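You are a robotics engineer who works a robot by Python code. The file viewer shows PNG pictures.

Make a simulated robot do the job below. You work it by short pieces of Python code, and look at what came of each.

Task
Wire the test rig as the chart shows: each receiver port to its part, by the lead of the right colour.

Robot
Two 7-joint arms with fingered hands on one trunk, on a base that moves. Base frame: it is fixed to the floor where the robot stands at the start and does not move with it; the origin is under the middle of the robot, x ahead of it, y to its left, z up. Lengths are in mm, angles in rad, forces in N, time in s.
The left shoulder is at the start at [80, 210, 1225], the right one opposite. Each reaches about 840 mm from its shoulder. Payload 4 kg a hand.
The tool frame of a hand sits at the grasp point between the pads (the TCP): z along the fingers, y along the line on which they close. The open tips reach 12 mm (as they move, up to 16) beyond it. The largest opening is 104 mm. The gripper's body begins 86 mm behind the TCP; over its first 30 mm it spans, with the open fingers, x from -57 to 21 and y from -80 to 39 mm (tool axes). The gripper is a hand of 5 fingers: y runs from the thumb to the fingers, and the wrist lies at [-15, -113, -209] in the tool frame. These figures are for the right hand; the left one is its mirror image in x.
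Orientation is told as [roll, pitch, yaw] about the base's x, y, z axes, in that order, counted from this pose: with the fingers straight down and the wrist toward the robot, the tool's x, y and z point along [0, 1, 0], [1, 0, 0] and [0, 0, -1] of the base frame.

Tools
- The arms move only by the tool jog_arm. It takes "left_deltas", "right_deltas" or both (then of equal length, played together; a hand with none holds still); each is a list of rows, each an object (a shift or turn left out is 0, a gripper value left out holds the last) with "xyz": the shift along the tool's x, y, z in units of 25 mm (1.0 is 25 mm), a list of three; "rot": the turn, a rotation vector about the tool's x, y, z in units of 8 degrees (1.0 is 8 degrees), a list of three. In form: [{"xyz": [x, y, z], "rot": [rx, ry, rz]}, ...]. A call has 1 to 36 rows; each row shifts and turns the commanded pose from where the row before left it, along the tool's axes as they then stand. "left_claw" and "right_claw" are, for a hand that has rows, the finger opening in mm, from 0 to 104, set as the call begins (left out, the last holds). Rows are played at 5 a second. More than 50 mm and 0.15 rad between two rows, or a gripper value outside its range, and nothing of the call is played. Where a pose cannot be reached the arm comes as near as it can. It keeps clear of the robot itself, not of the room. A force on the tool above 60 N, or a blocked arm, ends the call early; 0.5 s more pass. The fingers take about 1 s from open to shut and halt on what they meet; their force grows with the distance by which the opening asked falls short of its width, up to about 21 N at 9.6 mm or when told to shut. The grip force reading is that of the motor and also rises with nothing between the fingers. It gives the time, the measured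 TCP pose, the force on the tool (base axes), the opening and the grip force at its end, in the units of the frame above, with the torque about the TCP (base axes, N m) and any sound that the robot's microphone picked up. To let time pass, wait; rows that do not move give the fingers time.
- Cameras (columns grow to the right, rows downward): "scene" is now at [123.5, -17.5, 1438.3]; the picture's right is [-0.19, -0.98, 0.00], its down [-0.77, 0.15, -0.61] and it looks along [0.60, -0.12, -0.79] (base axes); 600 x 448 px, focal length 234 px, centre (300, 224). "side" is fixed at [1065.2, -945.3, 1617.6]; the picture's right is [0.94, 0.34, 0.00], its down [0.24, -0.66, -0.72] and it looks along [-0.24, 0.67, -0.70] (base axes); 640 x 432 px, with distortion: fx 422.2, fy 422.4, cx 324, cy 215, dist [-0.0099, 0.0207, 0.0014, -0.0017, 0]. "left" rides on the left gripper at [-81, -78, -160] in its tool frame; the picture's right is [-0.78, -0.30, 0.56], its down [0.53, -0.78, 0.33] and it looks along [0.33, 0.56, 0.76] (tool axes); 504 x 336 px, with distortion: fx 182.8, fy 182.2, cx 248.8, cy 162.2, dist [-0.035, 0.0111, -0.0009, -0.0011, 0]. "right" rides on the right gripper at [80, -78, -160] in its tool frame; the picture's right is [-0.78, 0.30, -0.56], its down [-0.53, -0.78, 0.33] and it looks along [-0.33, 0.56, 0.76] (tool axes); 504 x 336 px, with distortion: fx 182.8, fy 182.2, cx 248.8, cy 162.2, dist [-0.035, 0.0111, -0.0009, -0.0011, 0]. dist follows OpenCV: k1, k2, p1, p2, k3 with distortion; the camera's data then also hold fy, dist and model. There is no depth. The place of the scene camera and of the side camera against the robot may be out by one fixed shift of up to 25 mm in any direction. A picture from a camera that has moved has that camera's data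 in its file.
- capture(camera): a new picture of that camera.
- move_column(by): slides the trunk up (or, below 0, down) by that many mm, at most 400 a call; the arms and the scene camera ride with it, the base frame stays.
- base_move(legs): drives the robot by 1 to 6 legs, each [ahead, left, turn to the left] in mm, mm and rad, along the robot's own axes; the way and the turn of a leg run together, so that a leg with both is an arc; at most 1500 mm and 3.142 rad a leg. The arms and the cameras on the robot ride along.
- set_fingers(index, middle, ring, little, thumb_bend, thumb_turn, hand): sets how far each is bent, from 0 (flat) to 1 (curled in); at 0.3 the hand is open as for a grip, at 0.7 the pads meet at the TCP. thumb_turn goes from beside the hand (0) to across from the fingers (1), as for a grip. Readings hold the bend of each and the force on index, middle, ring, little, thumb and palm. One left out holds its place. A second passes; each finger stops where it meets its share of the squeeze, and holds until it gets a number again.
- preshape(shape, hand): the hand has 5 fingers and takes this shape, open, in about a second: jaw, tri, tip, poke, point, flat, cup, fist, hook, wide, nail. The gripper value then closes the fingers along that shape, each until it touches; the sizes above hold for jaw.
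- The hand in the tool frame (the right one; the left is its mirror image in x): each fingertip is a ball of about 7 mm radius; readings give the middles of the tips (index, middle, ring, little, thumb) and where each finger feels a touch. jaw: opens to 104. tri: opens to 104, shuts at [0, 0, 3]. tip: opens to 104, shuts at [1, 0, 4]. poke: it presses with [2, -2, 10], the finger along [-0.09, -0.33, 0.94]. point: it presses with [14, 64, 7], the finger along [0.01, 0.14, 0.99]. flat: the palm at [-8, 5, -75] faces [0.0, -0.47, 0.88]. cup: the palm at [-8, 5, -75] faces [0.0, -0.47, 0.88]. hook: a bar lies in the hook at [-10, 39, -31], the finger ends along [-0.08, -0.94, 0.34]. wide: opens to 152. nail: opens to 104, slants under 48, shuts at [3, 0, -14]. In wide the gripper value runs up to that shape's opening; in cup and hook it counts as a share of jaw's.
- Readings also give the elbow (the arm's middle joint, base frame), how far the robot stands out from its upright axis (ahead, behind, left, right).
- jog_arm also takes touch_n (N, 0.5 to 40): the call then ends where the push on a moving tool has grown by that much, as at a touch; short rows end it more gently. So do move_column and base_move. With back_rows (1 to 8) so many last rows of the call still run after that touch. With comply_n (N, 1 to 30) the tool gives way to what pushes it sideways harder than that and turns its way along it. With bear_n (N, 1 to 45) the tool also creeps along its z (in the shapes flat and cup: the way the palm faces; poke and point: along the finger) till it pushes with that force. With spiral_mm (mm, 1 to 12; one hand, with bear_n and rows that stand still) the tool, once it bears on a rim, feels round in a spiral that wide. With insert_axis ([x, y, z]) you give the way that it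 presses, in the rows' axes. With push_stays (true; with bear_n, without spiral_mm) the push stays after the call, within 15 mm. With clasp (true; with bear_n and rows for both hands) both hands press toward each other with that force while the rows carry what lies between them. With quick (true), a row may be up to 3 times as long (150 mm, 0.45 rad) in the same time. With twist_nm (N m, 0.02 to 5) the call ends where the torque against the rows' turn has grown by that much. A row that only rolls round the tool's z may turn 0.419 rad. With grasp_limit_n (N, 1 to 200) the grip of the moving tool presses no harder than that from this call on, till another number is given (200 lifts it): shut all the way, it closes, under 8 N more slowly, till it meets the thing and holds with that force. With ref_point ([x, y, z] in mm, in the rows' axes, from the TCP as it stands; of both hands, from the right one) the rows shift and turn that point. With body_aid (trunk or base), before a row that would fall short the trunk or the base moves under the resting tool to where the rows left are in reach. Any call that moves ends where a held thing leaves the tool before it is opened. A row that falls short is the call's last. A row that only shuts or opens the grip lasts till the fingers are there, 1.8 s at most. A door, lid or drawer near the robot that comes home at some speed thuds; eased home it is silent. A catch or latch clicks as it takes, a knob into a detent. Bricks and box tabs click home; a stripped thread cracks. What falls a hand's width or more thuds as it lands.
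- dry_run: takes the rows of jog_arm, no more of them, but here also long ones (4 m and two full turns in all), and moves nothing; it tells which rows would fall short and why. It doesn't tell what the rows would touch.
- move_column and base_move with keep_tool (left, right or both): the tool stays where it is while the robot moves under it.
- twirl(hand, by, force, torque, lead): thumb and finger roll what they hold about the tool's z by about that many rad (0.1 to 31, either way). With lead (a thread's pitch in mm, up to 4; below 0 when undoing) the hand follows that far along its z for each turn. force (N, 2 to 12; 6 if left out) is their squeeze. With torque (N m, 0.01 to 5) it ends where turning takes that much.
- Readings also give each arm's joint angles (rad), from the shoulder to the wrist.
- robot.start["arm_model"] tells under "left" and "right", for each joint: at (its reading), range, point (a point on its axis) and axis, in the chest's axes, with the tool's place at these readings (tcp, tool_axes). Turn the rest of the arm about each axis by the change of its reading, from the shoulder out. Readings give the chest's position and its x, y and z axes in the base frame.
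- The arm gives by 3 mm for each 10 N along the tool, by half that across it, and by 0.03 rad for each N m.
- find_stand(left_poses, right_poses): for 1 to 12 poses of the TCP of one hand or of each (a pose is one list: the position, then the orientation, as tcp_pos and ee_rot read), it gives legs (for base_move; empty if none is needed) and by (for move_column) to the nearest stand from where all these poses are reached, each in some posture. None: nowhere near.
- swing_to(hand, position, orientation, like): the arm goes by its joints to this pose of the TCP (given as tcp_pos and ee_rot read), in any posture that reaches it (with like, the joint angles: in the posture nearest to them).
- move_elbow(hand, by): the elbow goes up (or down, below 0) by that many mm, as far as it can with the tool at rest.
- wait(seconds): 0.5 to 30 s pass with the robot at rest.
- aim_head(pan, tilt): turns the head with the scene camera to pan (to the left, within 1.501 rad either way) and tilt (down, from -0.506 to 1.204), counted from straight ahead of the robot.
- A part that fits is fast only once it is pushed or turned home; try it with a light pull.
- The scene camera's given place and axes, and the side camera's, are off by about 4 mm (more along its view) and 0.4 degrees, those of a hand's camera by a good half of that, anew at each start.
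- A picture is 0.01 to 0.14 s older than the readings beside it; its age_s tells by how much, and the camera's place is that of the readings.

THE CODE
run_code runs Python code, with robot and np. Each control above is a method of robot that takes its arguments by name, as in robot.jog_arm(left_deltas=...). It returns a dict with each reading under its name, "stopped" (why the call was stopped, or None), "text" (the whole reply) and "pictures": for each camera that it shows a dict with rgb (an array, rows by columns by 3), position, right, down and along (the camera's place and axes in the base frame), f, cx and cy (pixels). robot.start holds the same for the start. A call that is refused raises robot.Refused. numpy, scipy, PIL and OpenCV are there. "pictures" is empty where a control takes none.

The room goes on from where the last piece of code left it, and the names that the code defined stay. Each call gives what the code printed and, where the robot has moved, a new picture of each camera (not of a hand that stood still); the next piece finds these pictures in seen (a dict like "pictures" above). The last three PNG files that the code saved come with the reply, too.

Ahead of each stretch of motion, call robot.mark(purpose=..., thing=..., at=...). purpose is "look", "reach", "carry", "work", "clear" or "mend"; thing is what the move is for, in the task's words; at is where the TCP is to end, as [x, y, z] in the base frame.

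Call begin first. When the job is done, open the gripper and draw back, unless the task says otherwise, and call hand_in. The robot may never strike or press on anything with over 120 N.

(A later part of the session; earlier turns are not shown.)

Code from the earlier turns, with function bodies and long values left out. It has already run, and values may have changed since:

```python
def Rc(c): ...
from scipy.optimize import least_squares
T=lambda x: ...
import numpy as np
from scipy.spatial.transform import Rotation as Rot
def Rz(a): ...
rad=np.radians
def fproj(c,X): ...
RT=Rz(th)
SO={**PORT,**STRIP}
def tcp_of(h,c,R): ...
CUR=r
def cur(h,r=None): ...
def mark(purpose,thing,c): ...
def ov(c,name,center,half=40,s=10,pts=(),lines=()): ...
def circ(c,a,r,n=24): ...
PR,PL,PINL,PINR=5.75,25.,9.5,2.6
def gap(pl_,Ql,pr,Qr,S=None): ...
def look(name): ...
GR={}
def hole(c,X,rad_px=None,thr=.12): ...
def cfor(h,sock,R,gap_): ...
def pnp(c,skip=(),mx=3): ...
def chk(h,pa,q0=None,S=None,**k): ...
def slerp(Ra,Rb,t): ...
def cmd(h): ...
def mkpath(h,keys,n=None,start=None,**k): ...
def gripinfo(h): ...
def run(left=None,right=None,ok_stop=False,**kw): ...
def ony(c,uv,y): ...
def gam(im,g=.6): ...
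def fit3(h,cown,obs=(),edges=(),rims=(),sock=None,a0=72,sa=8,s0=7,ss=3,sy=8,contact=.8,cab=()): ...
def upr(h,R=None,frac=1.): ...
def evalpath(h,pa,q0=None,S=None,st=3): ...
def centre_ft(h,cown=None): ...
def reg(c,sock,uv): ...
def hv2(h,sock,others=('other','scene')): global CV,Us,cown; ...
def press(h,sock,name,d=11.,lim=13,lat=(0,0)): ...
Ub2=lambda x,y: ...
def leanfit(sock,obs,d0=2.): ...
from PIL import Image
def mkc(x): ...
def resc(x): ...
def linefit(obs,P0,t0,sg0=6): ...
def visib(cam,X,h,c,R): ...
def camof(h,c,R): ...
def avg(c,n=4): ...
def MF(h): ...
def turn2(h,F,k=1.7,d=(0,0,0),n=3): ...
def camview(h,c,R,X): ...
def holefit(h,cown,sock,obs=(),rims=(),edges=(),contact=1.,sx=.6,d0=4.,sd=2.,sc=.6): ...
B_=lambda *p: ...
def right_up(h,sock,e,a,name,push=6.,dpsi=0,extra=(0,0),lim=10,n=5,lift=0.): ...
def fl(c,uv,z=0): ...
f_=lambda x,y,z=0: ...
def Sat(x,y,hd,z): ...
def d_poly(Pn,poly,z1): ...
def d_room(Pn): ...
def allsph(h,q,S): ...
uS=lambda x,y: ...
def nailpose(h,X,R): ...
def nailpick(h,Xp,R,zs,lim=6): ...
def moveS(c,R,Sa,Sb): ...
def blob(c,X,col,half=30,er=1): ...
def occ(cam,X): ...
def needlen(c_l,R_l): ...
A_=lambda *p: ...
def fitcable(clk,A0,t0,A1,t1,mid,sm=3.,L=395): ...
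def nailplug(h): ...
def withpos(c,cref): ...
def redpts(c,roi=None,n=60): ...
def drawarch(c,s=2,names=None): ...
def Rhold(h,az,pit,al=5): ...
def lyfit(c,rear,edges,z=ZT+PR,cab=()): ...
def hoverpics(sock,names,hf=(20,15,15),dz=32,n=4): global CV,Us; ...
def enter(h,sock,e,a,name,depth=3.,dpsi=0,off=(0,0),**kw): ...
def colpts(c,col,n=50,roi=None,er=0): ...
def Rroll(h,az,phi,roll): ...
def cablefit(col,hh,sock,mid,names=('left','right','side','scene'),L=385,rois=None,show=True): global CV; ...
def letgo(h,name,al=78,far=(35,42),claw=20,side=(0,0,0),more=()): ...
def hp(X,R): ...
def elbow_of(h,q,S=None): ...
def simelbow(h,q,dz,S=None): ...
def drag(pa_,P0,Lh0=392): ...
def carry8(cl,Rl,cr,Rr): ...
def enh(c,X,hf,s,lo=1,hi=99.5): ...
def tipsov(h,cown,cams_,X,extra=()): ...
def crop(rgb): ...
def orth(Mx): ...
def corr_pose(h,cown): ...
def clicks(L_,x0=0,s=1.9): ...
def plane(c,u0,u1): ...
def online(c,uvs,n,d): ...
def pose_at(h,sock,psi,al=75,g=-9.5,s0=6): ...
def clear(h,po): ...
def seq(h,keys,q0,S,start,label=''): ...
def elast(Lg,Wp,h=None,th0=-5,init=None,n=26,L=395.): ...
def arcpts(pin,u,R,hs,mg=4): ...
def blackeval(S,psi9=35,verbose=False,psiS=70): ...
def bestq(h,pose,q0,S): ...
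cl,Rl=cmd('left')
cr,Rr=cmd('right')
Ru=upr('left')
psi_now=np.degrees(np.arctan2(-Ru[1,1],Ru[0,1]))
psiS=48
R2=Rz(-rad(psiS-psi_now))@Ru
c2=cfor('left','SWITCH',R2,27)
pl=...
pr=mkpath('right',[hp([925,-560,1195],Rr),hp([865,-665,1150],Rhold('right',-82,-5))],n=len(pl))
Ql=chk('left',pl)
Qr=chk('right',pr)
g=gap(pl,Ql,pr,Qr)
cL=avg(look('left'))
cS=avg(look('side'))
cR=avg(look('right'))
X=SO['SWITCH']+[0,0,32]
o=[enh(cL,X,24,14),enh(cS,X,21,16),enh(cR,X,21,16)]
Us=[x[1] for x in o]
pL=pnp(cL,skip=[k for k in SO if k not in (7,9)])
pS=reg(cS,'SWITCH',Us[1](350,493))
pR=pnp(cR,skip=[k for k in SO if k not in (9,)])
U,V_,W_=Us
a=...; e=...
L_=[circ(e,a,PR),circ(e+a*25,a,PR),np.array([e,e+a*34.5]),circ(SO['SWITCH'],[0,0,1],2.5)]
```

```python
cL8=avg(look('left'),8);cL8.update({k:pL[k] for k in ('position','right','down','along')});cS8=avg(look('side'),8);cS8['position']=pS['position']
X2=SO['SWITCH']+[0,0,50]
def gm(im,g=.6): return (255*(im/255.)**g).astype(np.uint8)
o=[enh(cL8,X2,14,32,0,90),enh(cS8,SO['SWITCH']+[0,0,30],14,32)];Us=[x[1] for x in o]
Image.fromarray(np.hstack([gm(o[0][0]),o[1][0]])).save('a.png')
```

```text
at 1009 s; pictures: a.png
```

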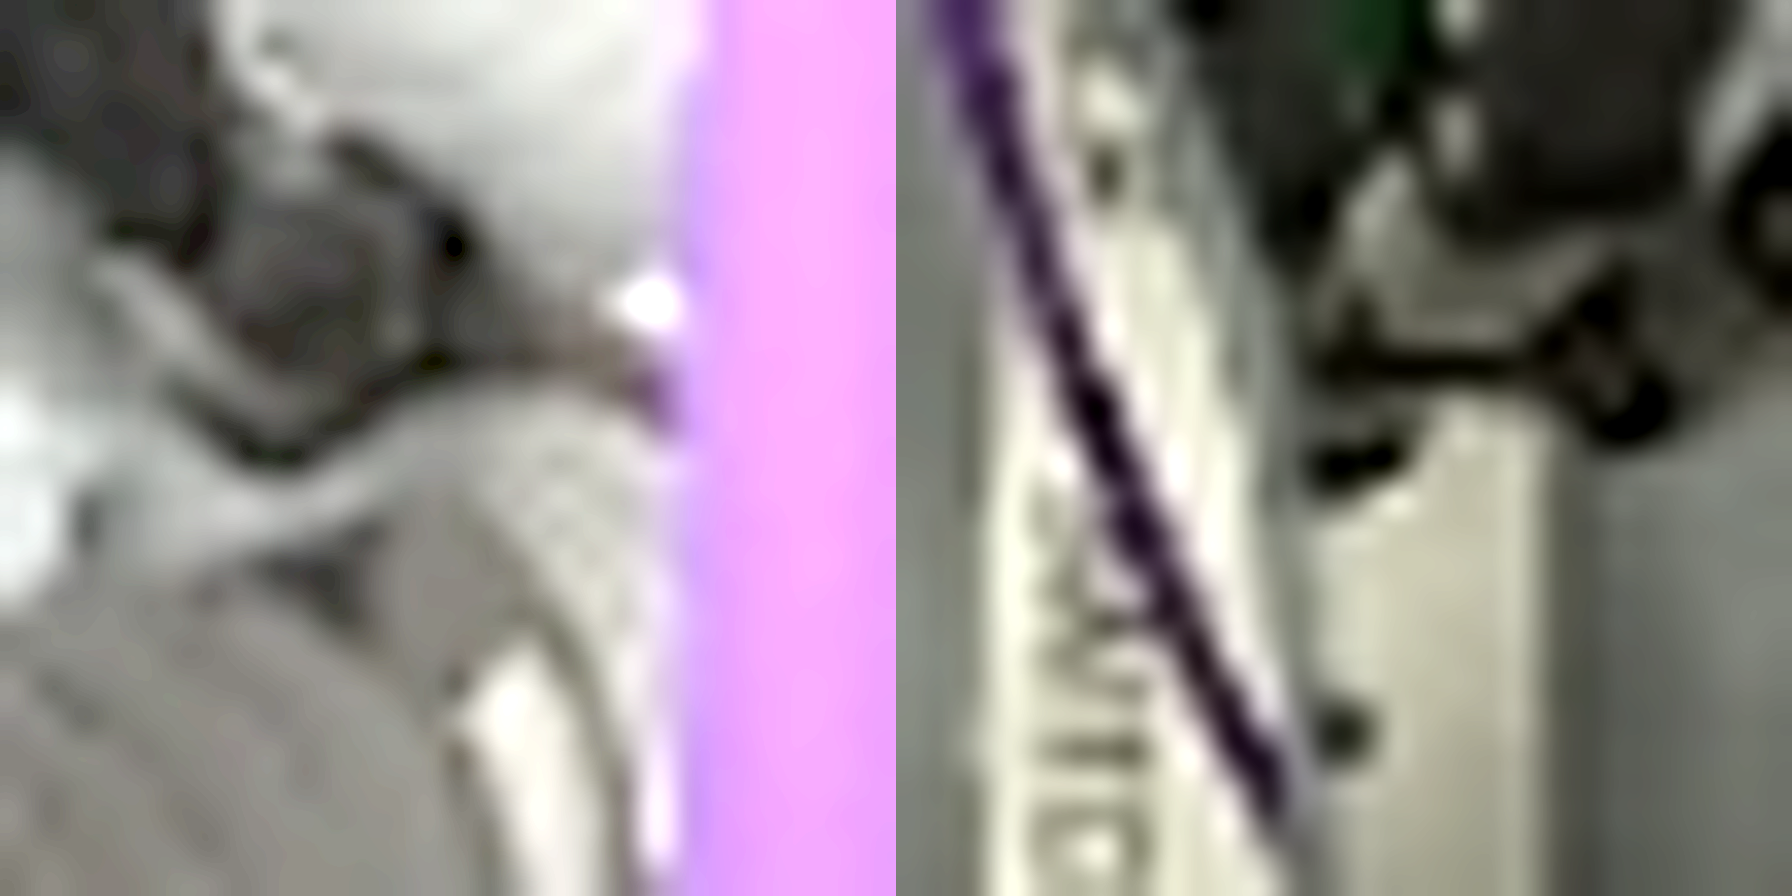

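```python
U,V_=Us
e,a=fit3('left',cL8,obs=[(cL8,U(268,282),0,.3)],rims=[(cL8,U(250,445),0,.3),(cS8,V_(445,500),25,.4),(cS8,V_(504,472),25,.4),(cS8,V_(527,435),25,.5)],edges=[(cL8,U(470,208),.3),(cL8,U(615,322),.3),(cL8,U(660,350),.3)],sock='SWITCH',a0=80,sa=4,s0=5.5,ss=1,sy=4)
L_=[circ(e,a,PR),circ(e+a*25,a,PR),np.array([e,e+a*34.5]),circ(SO['SWITCH'],[0,0,1],2.5)]
Image.fromarray(np.hstack([gm(ov(cL8,None,X2,14,32,lines=L_)[0]),ov(cS8,None,SO['SWITCH']+[0,0,30],14,32,lines=L_)[0]])).save('a.png')
```

```text
left alpha 81.7 ay -5.6 s 5.7 rear(tool) [ 1.9  0.9 -2.5] a [-0.09  0.06 -0.99] tip-hole [-1.2 -0.3 29.1] sd [1.3 0.6 0.6] 
  res [ 0.9 -0.2 -0.6 -0.7 -0.1 -1.   2.7  0.6 -0.6  1.9 -0.5  2.   0.2  0.4 -1.4]
at 1009 s; pictures: a.png
```

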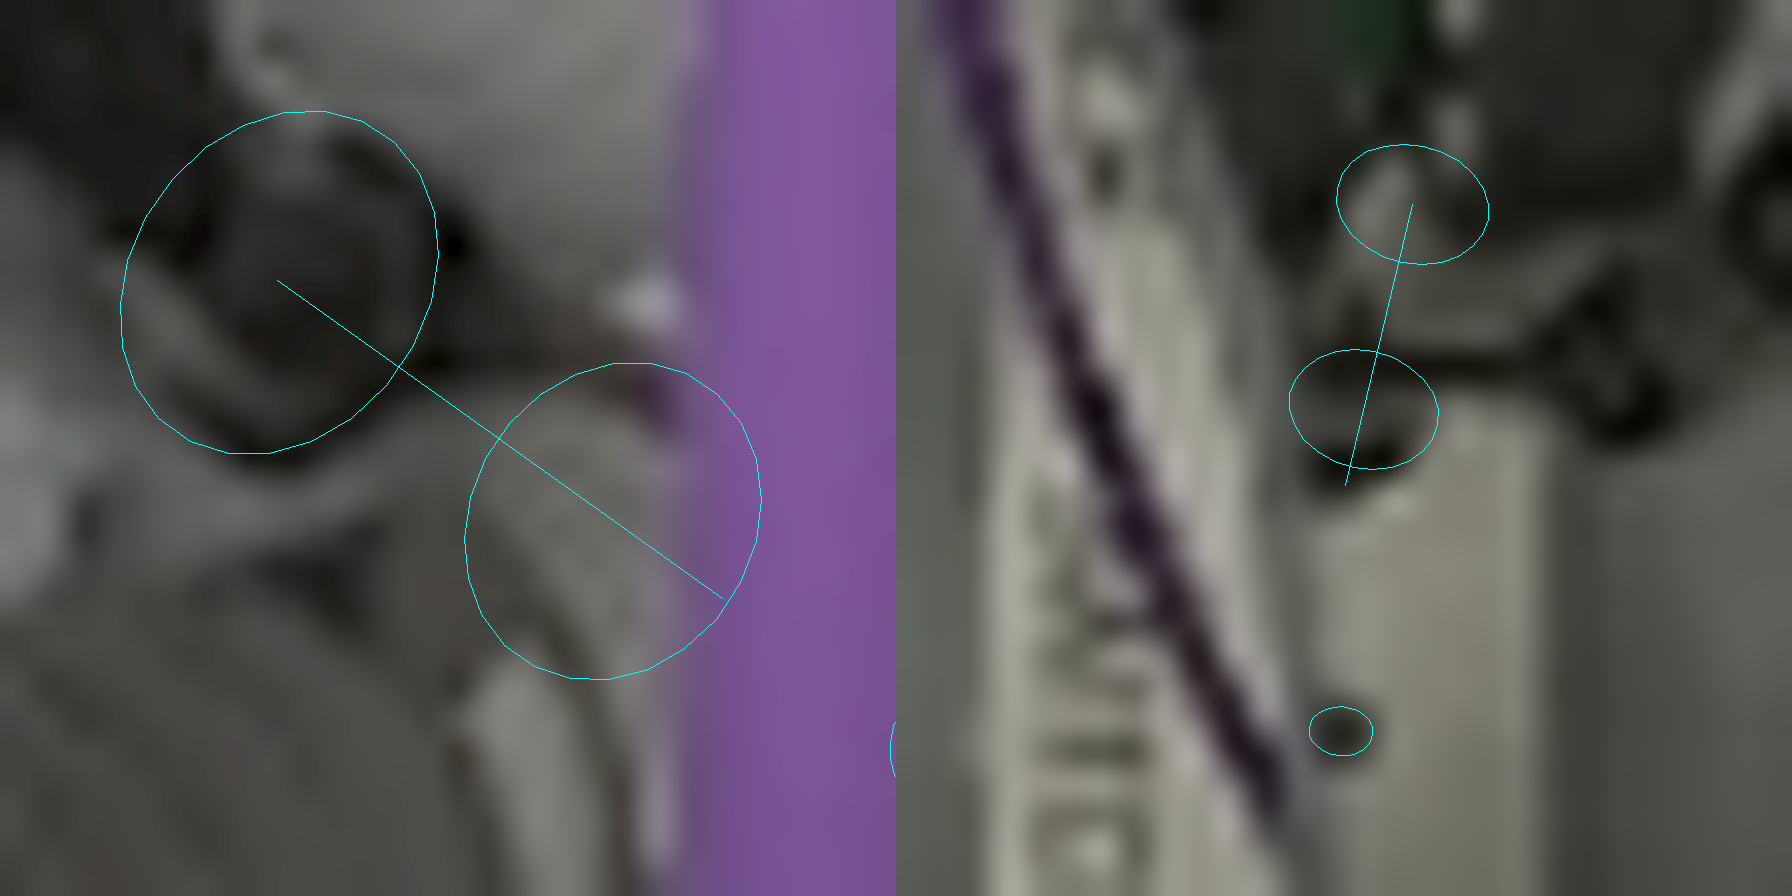

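```python
tip=e+a*34.5+[.4,-.2,0];a=np.array([-.06,.05,-1.]);a/=np.linalg.norm(a);e=tip-a*34.5
cc,R=corr_pose('left',cL8);GR['left']=(R.T@(e-cc),R.T@a)
r,F,d=enter('left','SWITCH',e,a,'black',depth=4.5);gripinfo('left')
cL=avg(look('left'),6);cS=avg(look('side'),6);X2=SO['SWITCH']+[0,0,20]
o=[enh(cL,X2,14,32,0,90),enh(cS,SO['SWITCH']+[0,0,12],14,32)];Us=[x[1] for x in o]
Image.fromarray(np.hstack([gm(o[0][0]),o[1][0]])).save('a.png')
```

```text
NOTE ['stopped in row 20 (left hand): touch']
enter: stopped stopped in row 20 (left hand): depth 1.7 F [ 0.9 -0.1  0.1] MF None [3.2, 4.9, 0.0, 0.0, 5.6, 0.0] hcl 38 
  tips [[-9.2, 4.8, 3.4], [9.3, 7.5, 4.5], [-0.6, -12.3, 2.2]] touch [[-5.0, 2.3, 3.8], [4.4, 5.5, 4.3], None, None, [0.5, -5.5, 1.9]] [3.2, 4.9, 0.0, 0.0, 5.6, 0.0]
at 1014 s; pictures: scene, left, side, a.png
```

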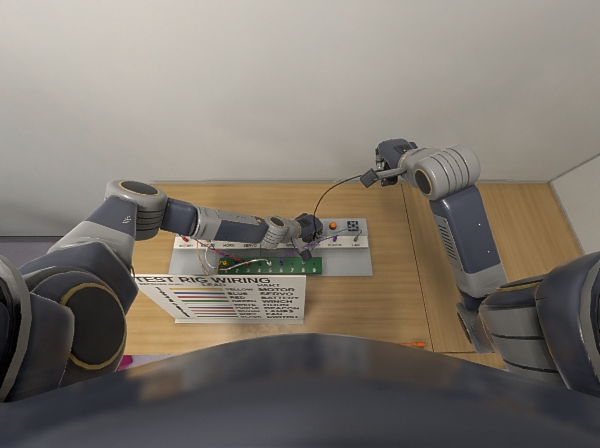

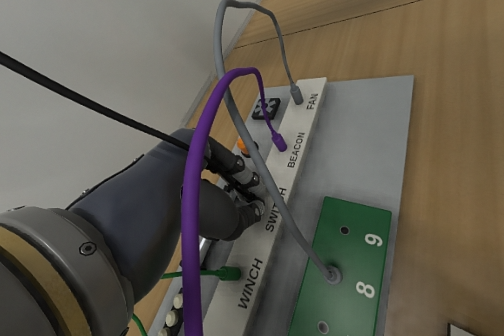

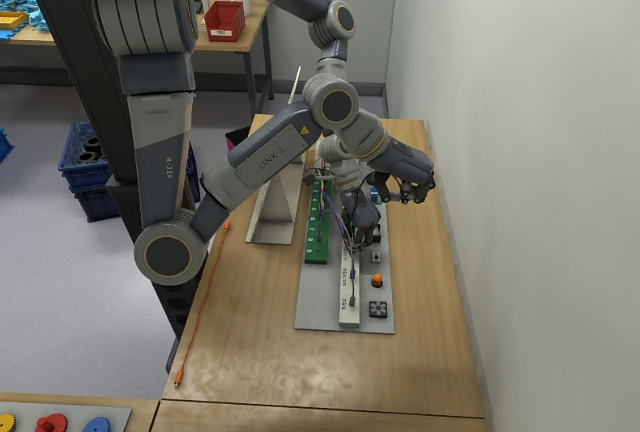

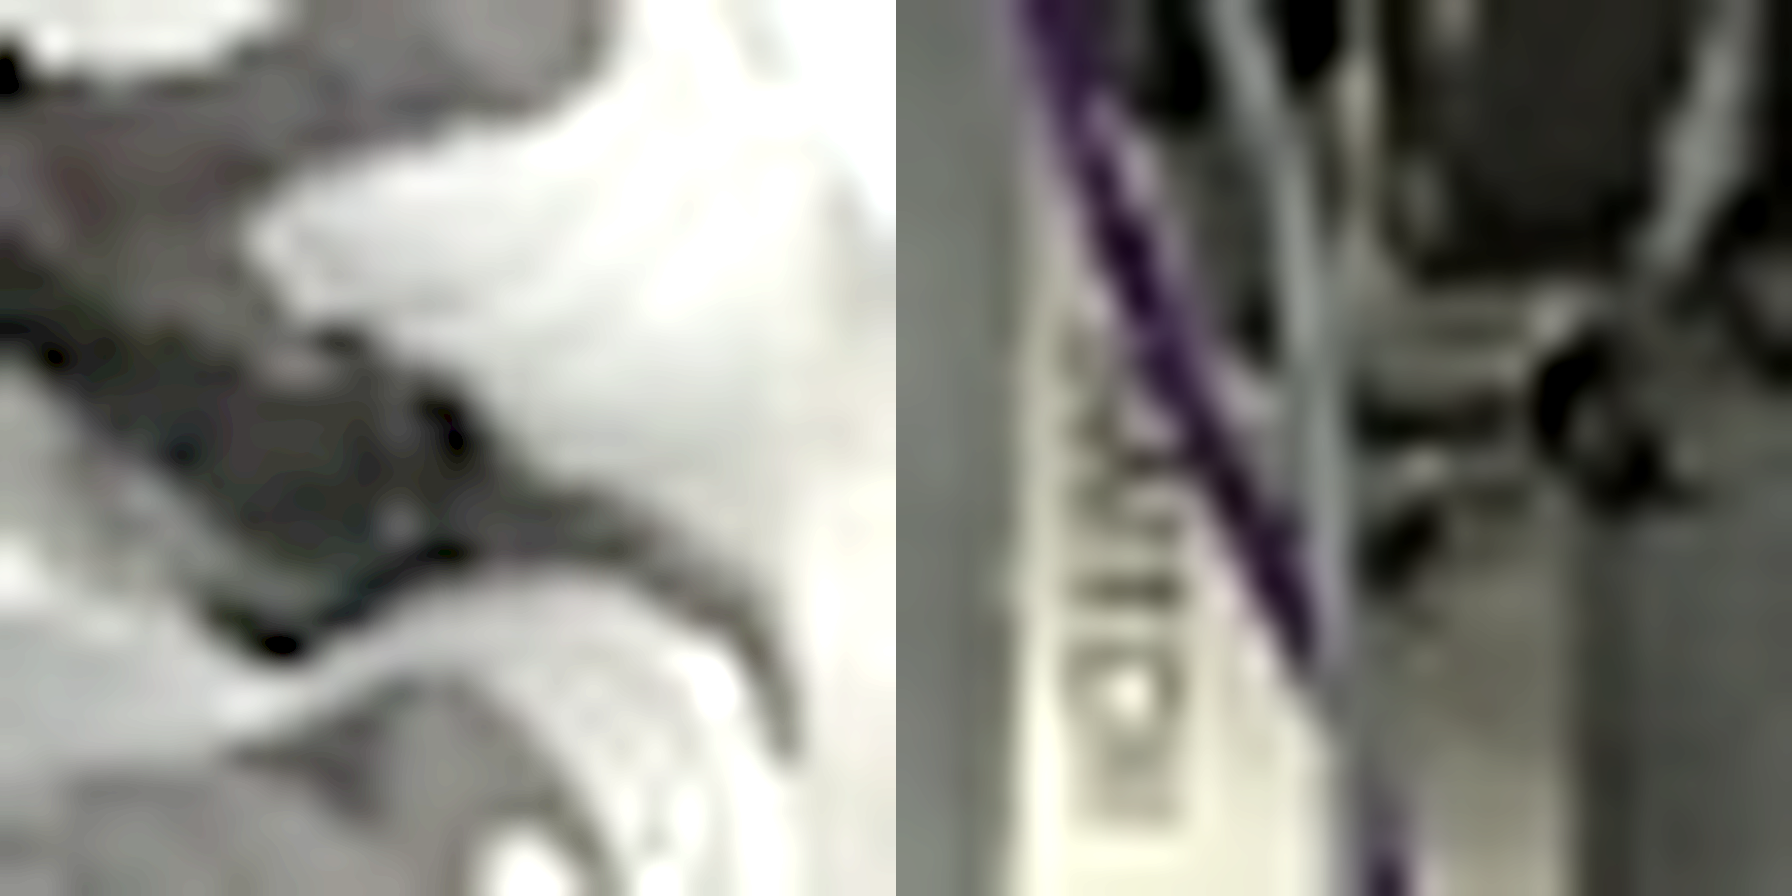

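```python
U,V_=Us;print(CUR['text'][:400])
pL=pnp(cL,skip=[k for k in SO if k not in (7,9)]);pS=dict(cS);pS['position']=cS8['position']
kw_=dict(obs=[(pL,U(295,490),0,.35)],rims=[(pL,U(285,660),0,.3),(pL,U(795,690),25,.3),(pL,U(802,745),25,.3),(pL,U(745,590),25,.3),(pS,V_(505,592),25,.5),(pS,V_(548,530),25,.5)],edges=[(pL,U(640,503),.3),(pL,U(470,405),.4)])
e,a=fit3('left',pL,sock='SWITCH',a0=81,sa=4,s0=5.5,ss=1,sy=4,**kw_)
L_=[circ(e,a,PR),circ(e+a*25,a,PR),np.array([e,e+a*34.5]),circ(SO['SWITCH'],[0,0,1],2.5)]
Image.fromarray(np.hstack([gm(ov(pL,None,X2,14,32,lines=L_)[0]),ov(pS,None,SO['SWITCH']+[0,0,12],14,32,lines=L_)[0]])).save('a.png')
print(cur('left')[0]-SO['SWITCH'],cmd('left')[0]-SO['SWITCH'])
```

```text
clock: 1013.8
left_tcp_pos: [907.2, -269.3, 851.9]
left_ee_rot: [-0.157, -0.06, -0.544]
left_ft_force: [0.9, 0.2, 0.1]
left_torque: [-0.01, -0.04, -0.02]
left_grip_width: 5.0
left_finger_force: 7.1
left_shape: tri
left_bend: [0.7, 0.69, 1.0, 1.0, 0.66, 1.0]
left_finger forces: [3.2, 4.9, 0.0, 0.0, 5.6, 0.0]
left_fingertips: [[-9.2, 4.8, 3.4], [9.3, 7.5, 4.5], [25.6, -4.3, -65.4], [37.2, -4.6, -69.
left holes 0 shift [0. 0. 0.] [0. 0. 0.] rms None
left alpha 83.2 ay -5.3 s 4.4 rear(tool) [ 1.9  0.5 -1.2] a [-0.05  0.   -1.  ] tip-hole [-0.9  3.4 -5. ] sd [0.5 0.4 0.6] 
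  res [ 0.9 -0.1  0.3 -1.3 -0.3 -0.3  1.1 -0.7  2.4  0.4  3.   0.6  0.8 -1.1  0.6 -1.3]
[-1.4  -0.65 25.48] [-1.4  -0.65 25.48]
at 1014 s; pictures: a.png
```

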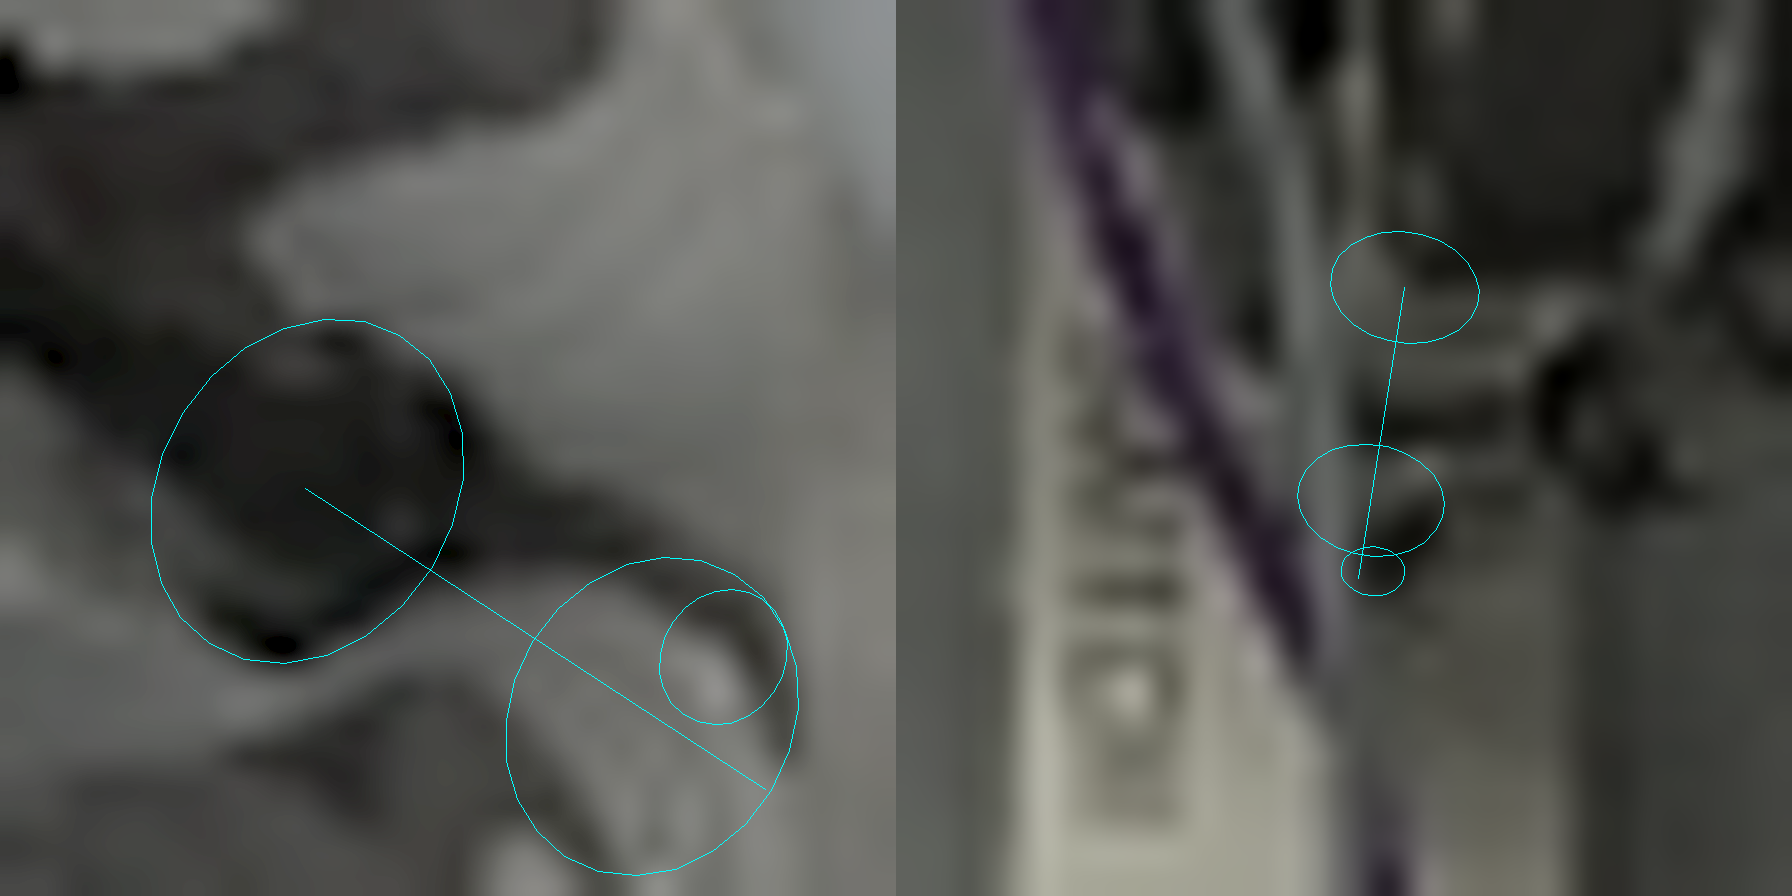

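```python
print(hole(cL,SO[9]),hole(cL,SO[7]))
o=[ov(cL,None,SO[k],12,25,lines=[circ(SO[k],[0,0,1],2.5)]) for k in (9,7)];UU=[x[1] for x in o]
Image.fromarray(np.hstack([gam(x[0]) for x in o])).save('a.png')
```

```text
None None
at 1014 s; pictures: a.png
```

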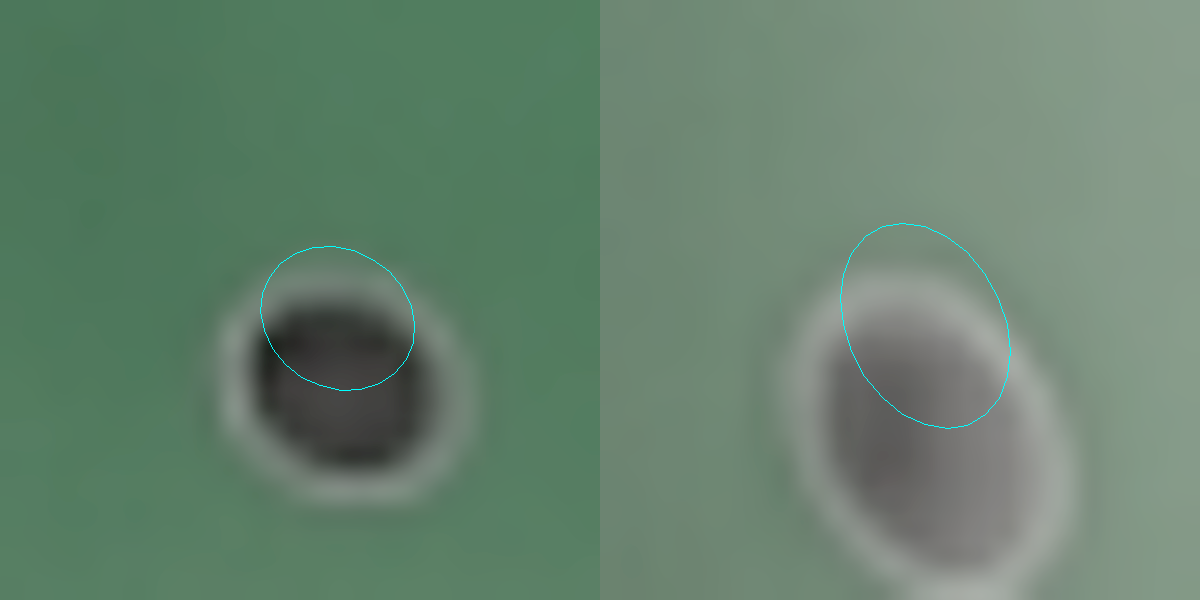

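```python
def pnpm(c,ob,sp=1.5,sr=3):
    R=Rc(c)
    def mk(x):
        c2=dict(c);c2['position']=c['position']+x[:3];c2['right'],c2['down'],c2['along']=Rot.from_rotvec(x[3:]*1e-3).as_matrix()@R;return c2
    def res(x):
        c2=mk(x);return np.r_[np.concatenate([(fproj(c2,RT@SO[k])-np.array(u))/.2 for k,u in ob.items()]),x[:3]/sp,x[3:]/sr]
    s=least_squares(res,np.zeros(6));print('pnpm shift',T(s.x[:3]).round(1),s.x[3:].round(1),s.fun[:-6].round(1));return mk(s.x)
pL=pnpm(cL,{9:UU[0](345,385),7:UU[1](330,442)})
kw_=dict(obs=[(pL,U(295,490),0,.35)],rims=[(pL,U(285,660),0,.3),(pL,U(795,690),25,.3),(pL,U(802,745),25,.3),(pL,U(745,590),25,.3),(pS,V_(505,592),25,.5),(pS,V_(548,530),25,.5)],edges=[(pL,U(640,503),.3),(pL,U(470,405),.4)])
e,a=fit3('left',pL,sock='SWITCH',a0=81,sa=4,s0=5.5,ss=1,sy=4,**kw_)
e,a=holefit('left',pL,'SWITCH',d0=2.8,sd=1.,**kw_)
L_=[circ(e,a,PR),circ(e+a*25,a,PR),np.array([e,e+a*34.5]),circ(SO['SWITCH'],[0,0,1],2.5)]
Image.fromarray(np.hstack([gm(ov(pL,None,X2,14,32,lines=L_)[0]),ov(pS,None,SO['SWITCH']+[0,0,12],14,32,lines=L_)[0]])).save('a.png')
```

```text
pnpm shift [ 0.8 -2.1 -1.2] [-2.1 -0.4 -0.2] [ 0.2  0.2 -0.1 -0.3]
left alpha 83.3 ay -5.8 s 5.1 rear(tool) [ 1.6  0.3 -1.9] a [-0.06  0.   -1.  ] tip-hole [-0.6  1.2 -5.4] sd [0.5 0.4 0.6] 
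  res [ 0.5 -0.3  0.4 -1.2 -0.2 -0.5  0.9 -0.5  0.8 -0.2  2.9  1.   0.3 -0.4  0.6 -1.5]
tip-hole [-0.4  0.4 -4.4] rear-hole [ 1.5  0.6 30.1] lean 3.2 camoff [-0.4  0.6 -0.4] s 5.7 alpha 84 ay -5 sd [0.46 0.46 0.7  0.02 0.01] 
 res [ 0.1 -0.2 -0.3 -0.3  1.2 -0.9  0.9 -0.4  0.2 -1.1  2.3  1.1 -0.  -0.7  0.7 -1.6 -0.6  1.  -0.7]
at 1014 s; pictures: a.png
```

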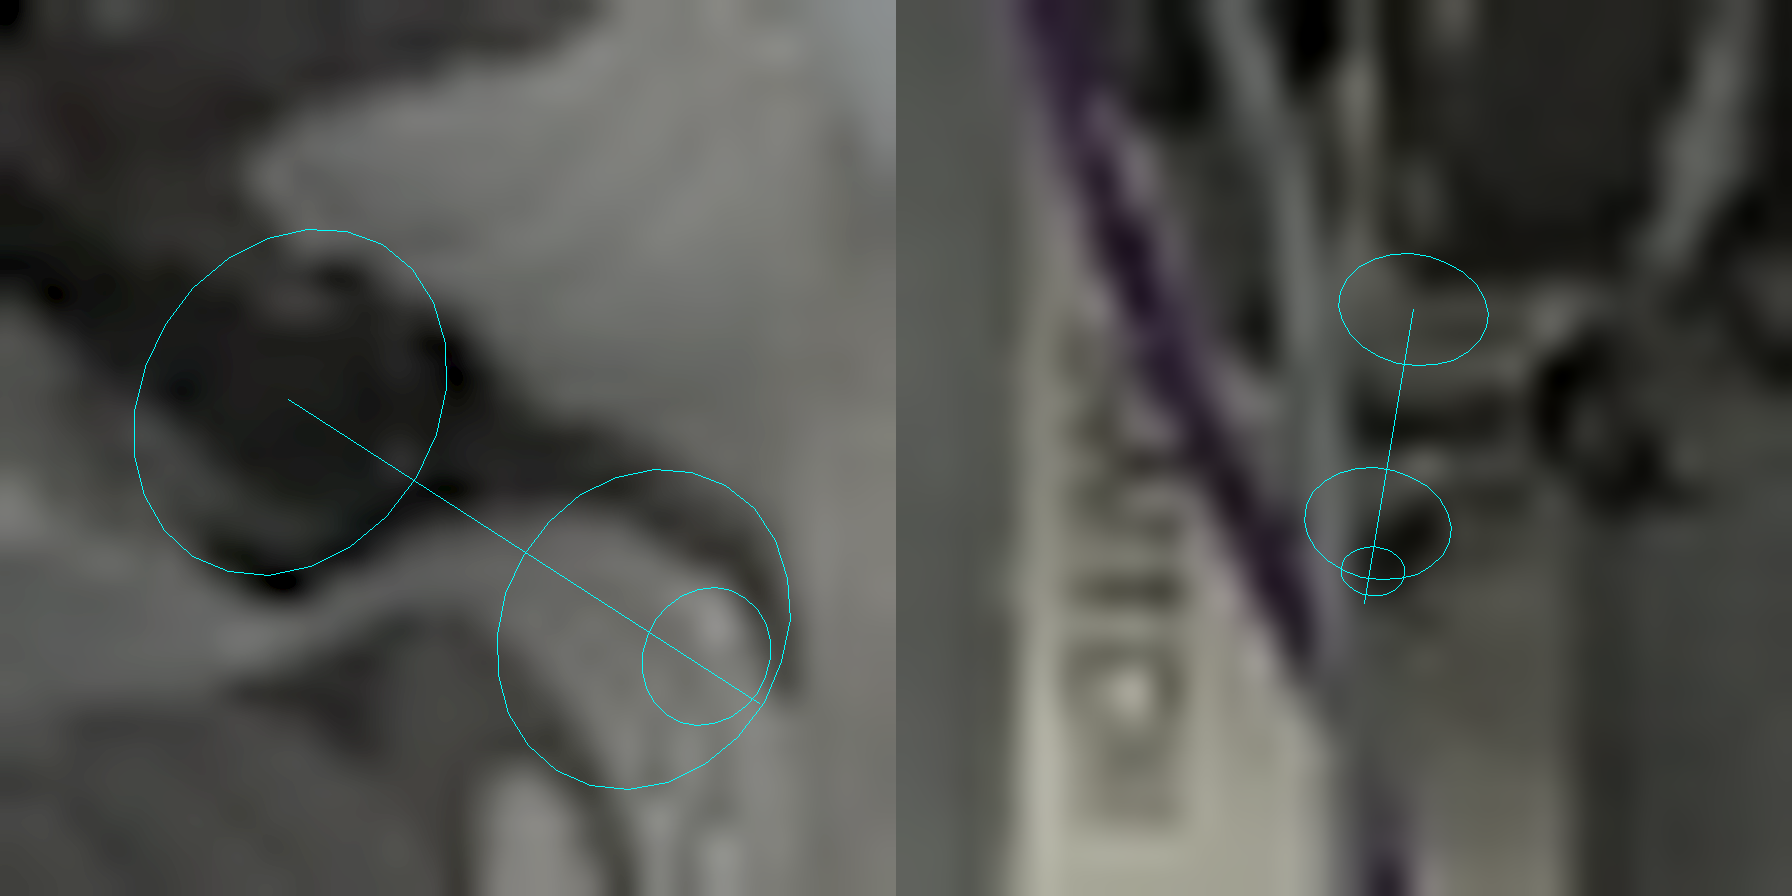

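```python
ok=right_up('left','SWITCH',e,a,'black',push=9.5,extra=(0,.3),lim=11,n=3)
gripinfo('left')
cL=avg(look('left'),6);cS=avg(look('side'),6);X2=SO['SWITCH']+[0,0,16]
o=[enh(cL,X2,14,32,0,90),enh(cS,SO['SWITCH']+[0,0,12],14,32)];Us=[x[1] for x in o]
Image.fromarray(np.hstack([gm(o[0][0]),o[1][0]])).save('a.png')
```

```text
move [-1.6  0.2 -0.1] hcl 27
no snap MF [ 0.95  1.2  12.1 ] z 20.9 [4.6, 11.7, 0.1, 0.1, 11.2, 0.0] 
  tips [[-8.2, 1.7, 2.6], [8.4, 10.2, 4.0], [-2.2, -8.5, 0.7]] touch [[-5.9, 3.3, 4.1], [5.2, 7.1, 6.1], None, None, [-1.4, -3.1, 1.8]] [4.6, 11.7, 0.1, 0.1, 11.2, 0.0]
at 1017 s; pictures: scene, left, side, a.png
```

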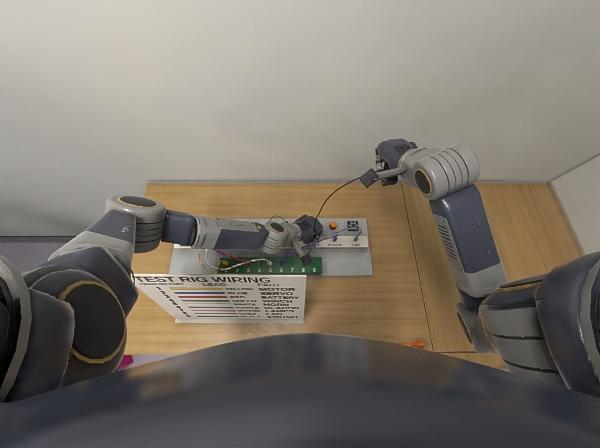

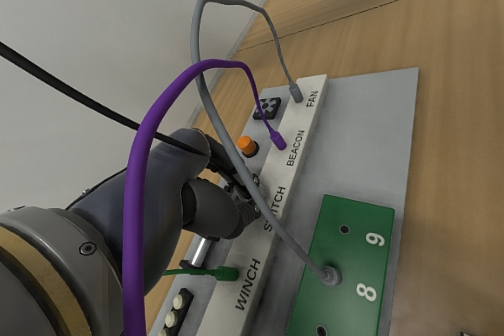

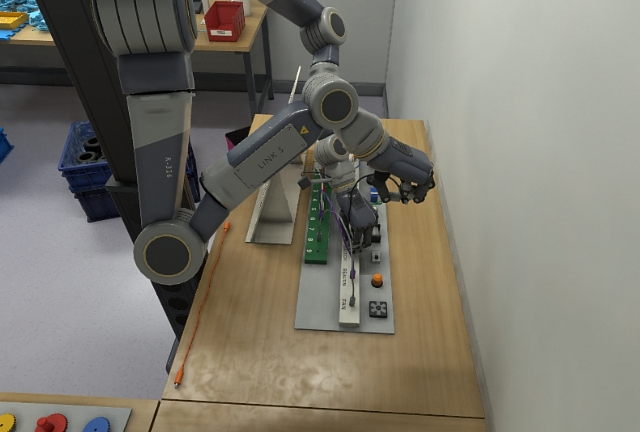

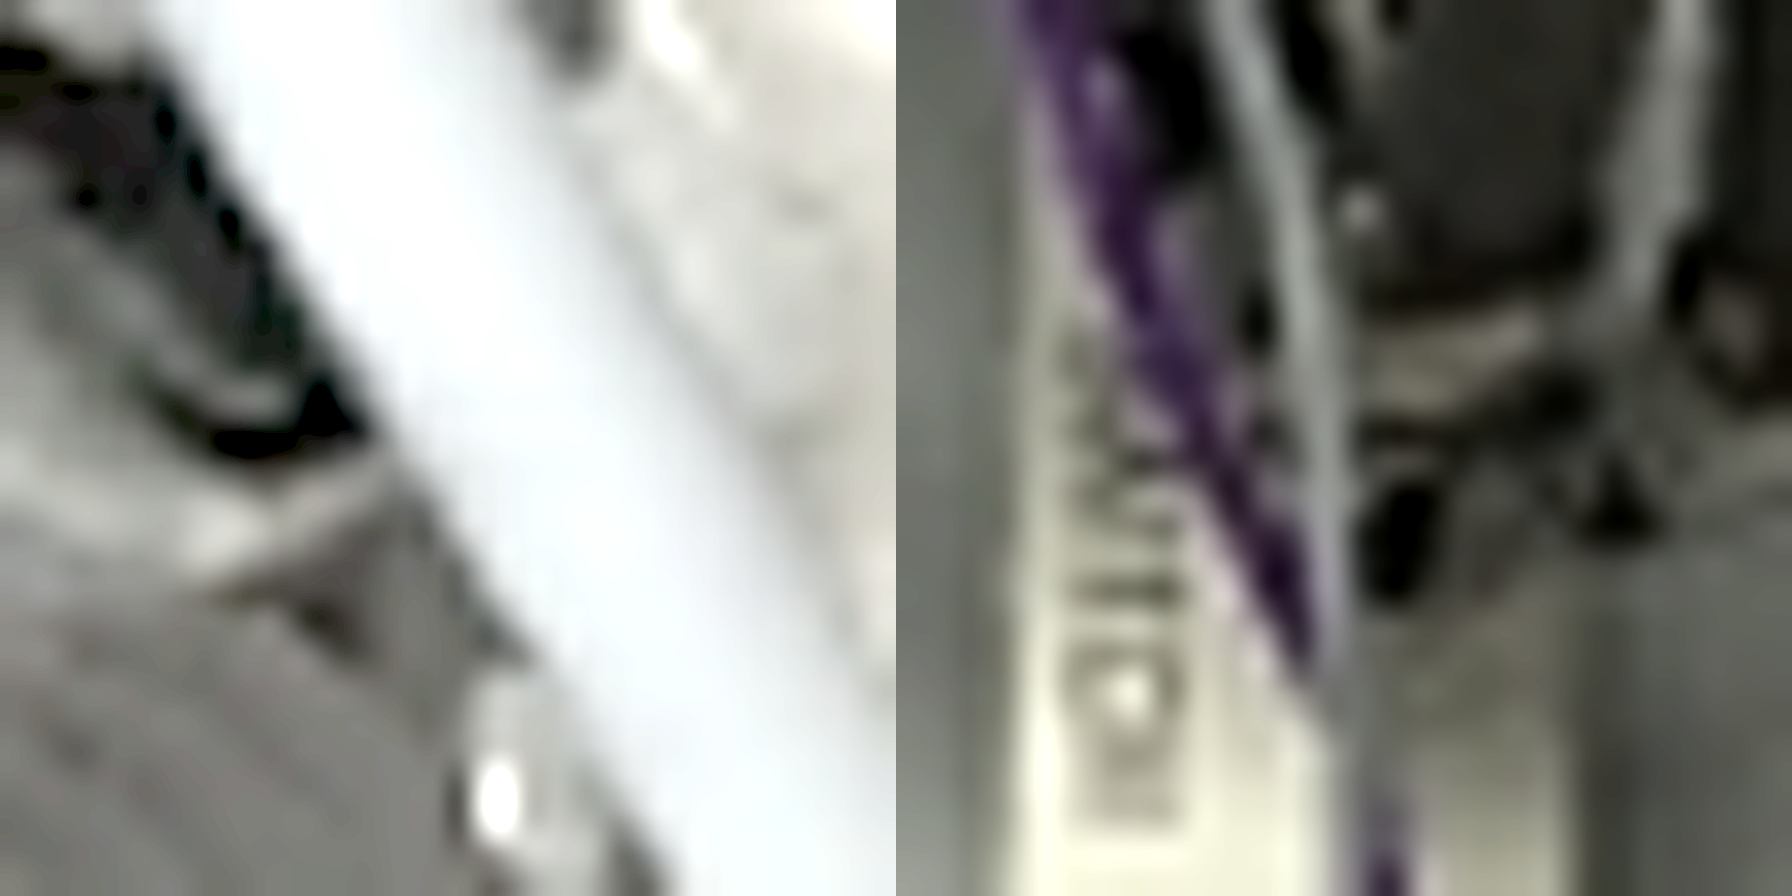

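```python
U,V_=Us;cR=avg(look('right'),6)
o=[ov(cL,None,SO[9],12,25,lines=[circ(SO[9],[0,0,1],2.5)]),enh(cR,SO['SWITCH']+[0,0,25],12,25,0,90)];UU=[x[1] for x in o]
Image.fromarray(np.hstack([gam(x[0]) for x in o])).save('a.png');print(hole(cL,SO[9]),cur('left')[0]-SO['SWITCH'],cmd('left')[0]-SO['SWITCH'],CUR['left_torque'])
```

```text
None [-2.28 -0.43 20.95] [-3.03 -0.49 15.92] [0.05, -0.07, 0.01]
at 1017 s; pictures: a.png
```

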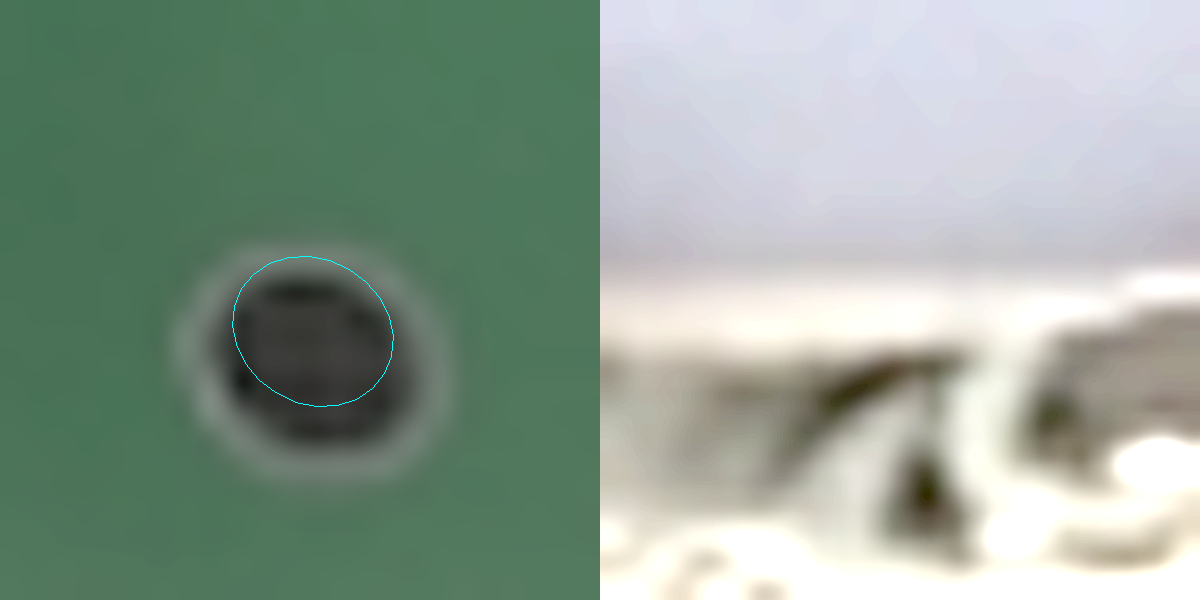

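```python
pL=pnpm(cL,{9:UU[0](313,361)});pS=dict(cS);pS['position']=cS8['position']
kw_=dict(obs=[(pL,U(272,290),0,.8)],rims=[(pL,U(250,465),0,.3),(pL,U(150,405),0,.3),(pL,U(340,440),0,.4),(pS,V_(500,608),25,.5),(pS,V_(545,530),25,.5)])
e,a=holefit('left',pL,'SWITCH',d0=4.5,sd=1.,**kw_)
L_=[circ(e,a,PR),circ(e+a*25,a,PR),np.array([e,e+a*34.5]),circ(SO['SWITCH'],[0,0,1],2.5)]
Image.fromarray(np.hstack([gm(ov(pL,None,X2,14,32,lines=L_)[0]),ov(pS,None,SO['SWITCH']+[0,0,12],14,32,lines=L_)[0]])).save('a.png')
cc,R=corr_pose('left',pL);p=tcp_of('left',cc,R);print([(p+R@np.array(t)-SO['SWITCH']).round(1) for t in CUR['left_touch'] if t is not None])
```

```text
pnpm shift [ 0.2 -0.8  0.1] [-0.6  0.   0.3] [ 0.  -0.1]
tip-hole [-0.  -0.2 -5. ] rear-hole [ 0.5 -2.4 29.5] lean 3.7 camoff [ 0.1 -0.  -0. ] s 7.7 alpha 82 ay -9 sd [0.56 0.58 0.75 0.03 0.03] 
 res [ 0.6  0.1  0.2 -0.1  0.1  0.6 -0.5  1.2  1.3  0.6 -0.  -0.3 -0.5  0.1 -0.1 -0. ]
[array([-3.7, -7. , 22.2]), array([ 7. , -2.8, 19.3]), array([-4.6,  1. , 23.3])]
at 1017 s; pictures: a.png
```

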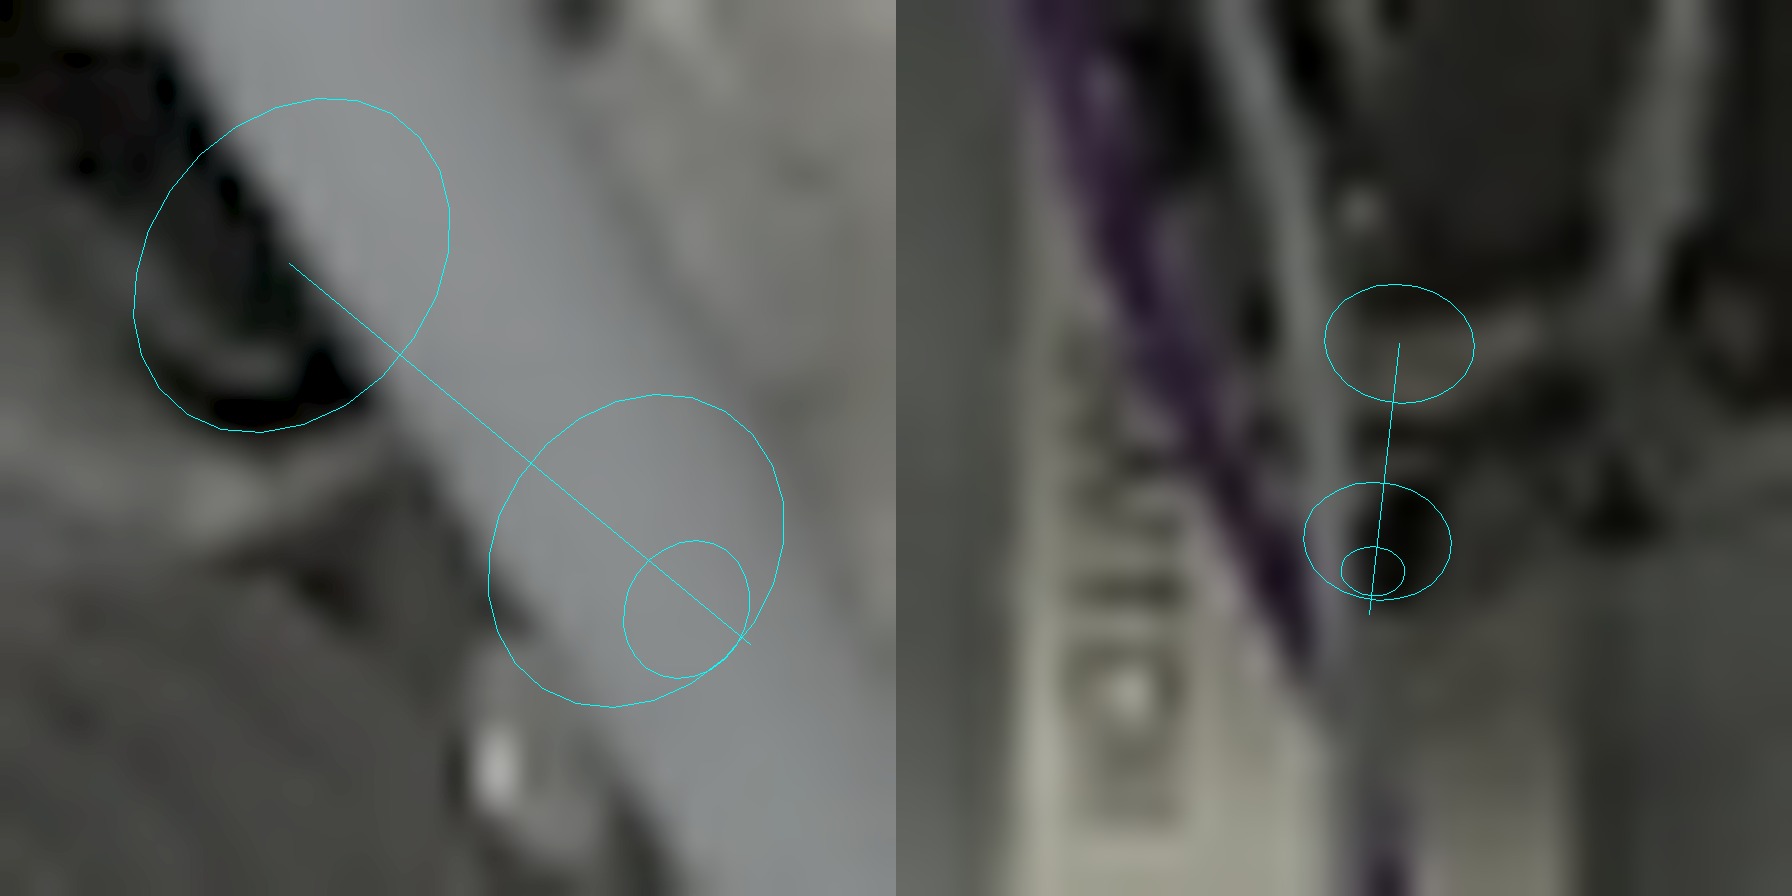

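```python
ok=right_up('left','SWITCH',e,a,'black',push=1.5,extra=(.1,.5),lim=11,n=4)
gripinfo('left')
cL=avg(look('left'),6);cS=avg(look('side'),6);X2=SO['SWITCH']+[0,0,16]
o=[enh(cL,X2,14,32,0,90),enh(cS,SO['SWITCH']+[0,0,12],14,32)];Us=[x[1] for x in o]
Image.fromarray(np.hstack([gm(o[0][0]),o[1][0]])).save('a.png')
```

```text
move [-0.3  2.2 -0. ] hcl 24
NOTE ['heard: snap']
SNAP MF [ 1.65 -0.33  6.31] z 17.7 [5.0, 11.3, 0.0, 0.1, 8.7, 0.1] 
  tips [[-8.1, 1.2, 3.1], [8.4, 10.2, 4.0], [-2.2, -8.5, 0.7]] touch [[-5.7, 2.9, 4.7], [3.0, 7.1, 5.6], None, None, [-1.7, -3.1, 2.7]] [5.0, 11.3, 0.0, 0.1, 8.7, 0.1]
at 1019 s; pictures: scene, left, side, a.png
```

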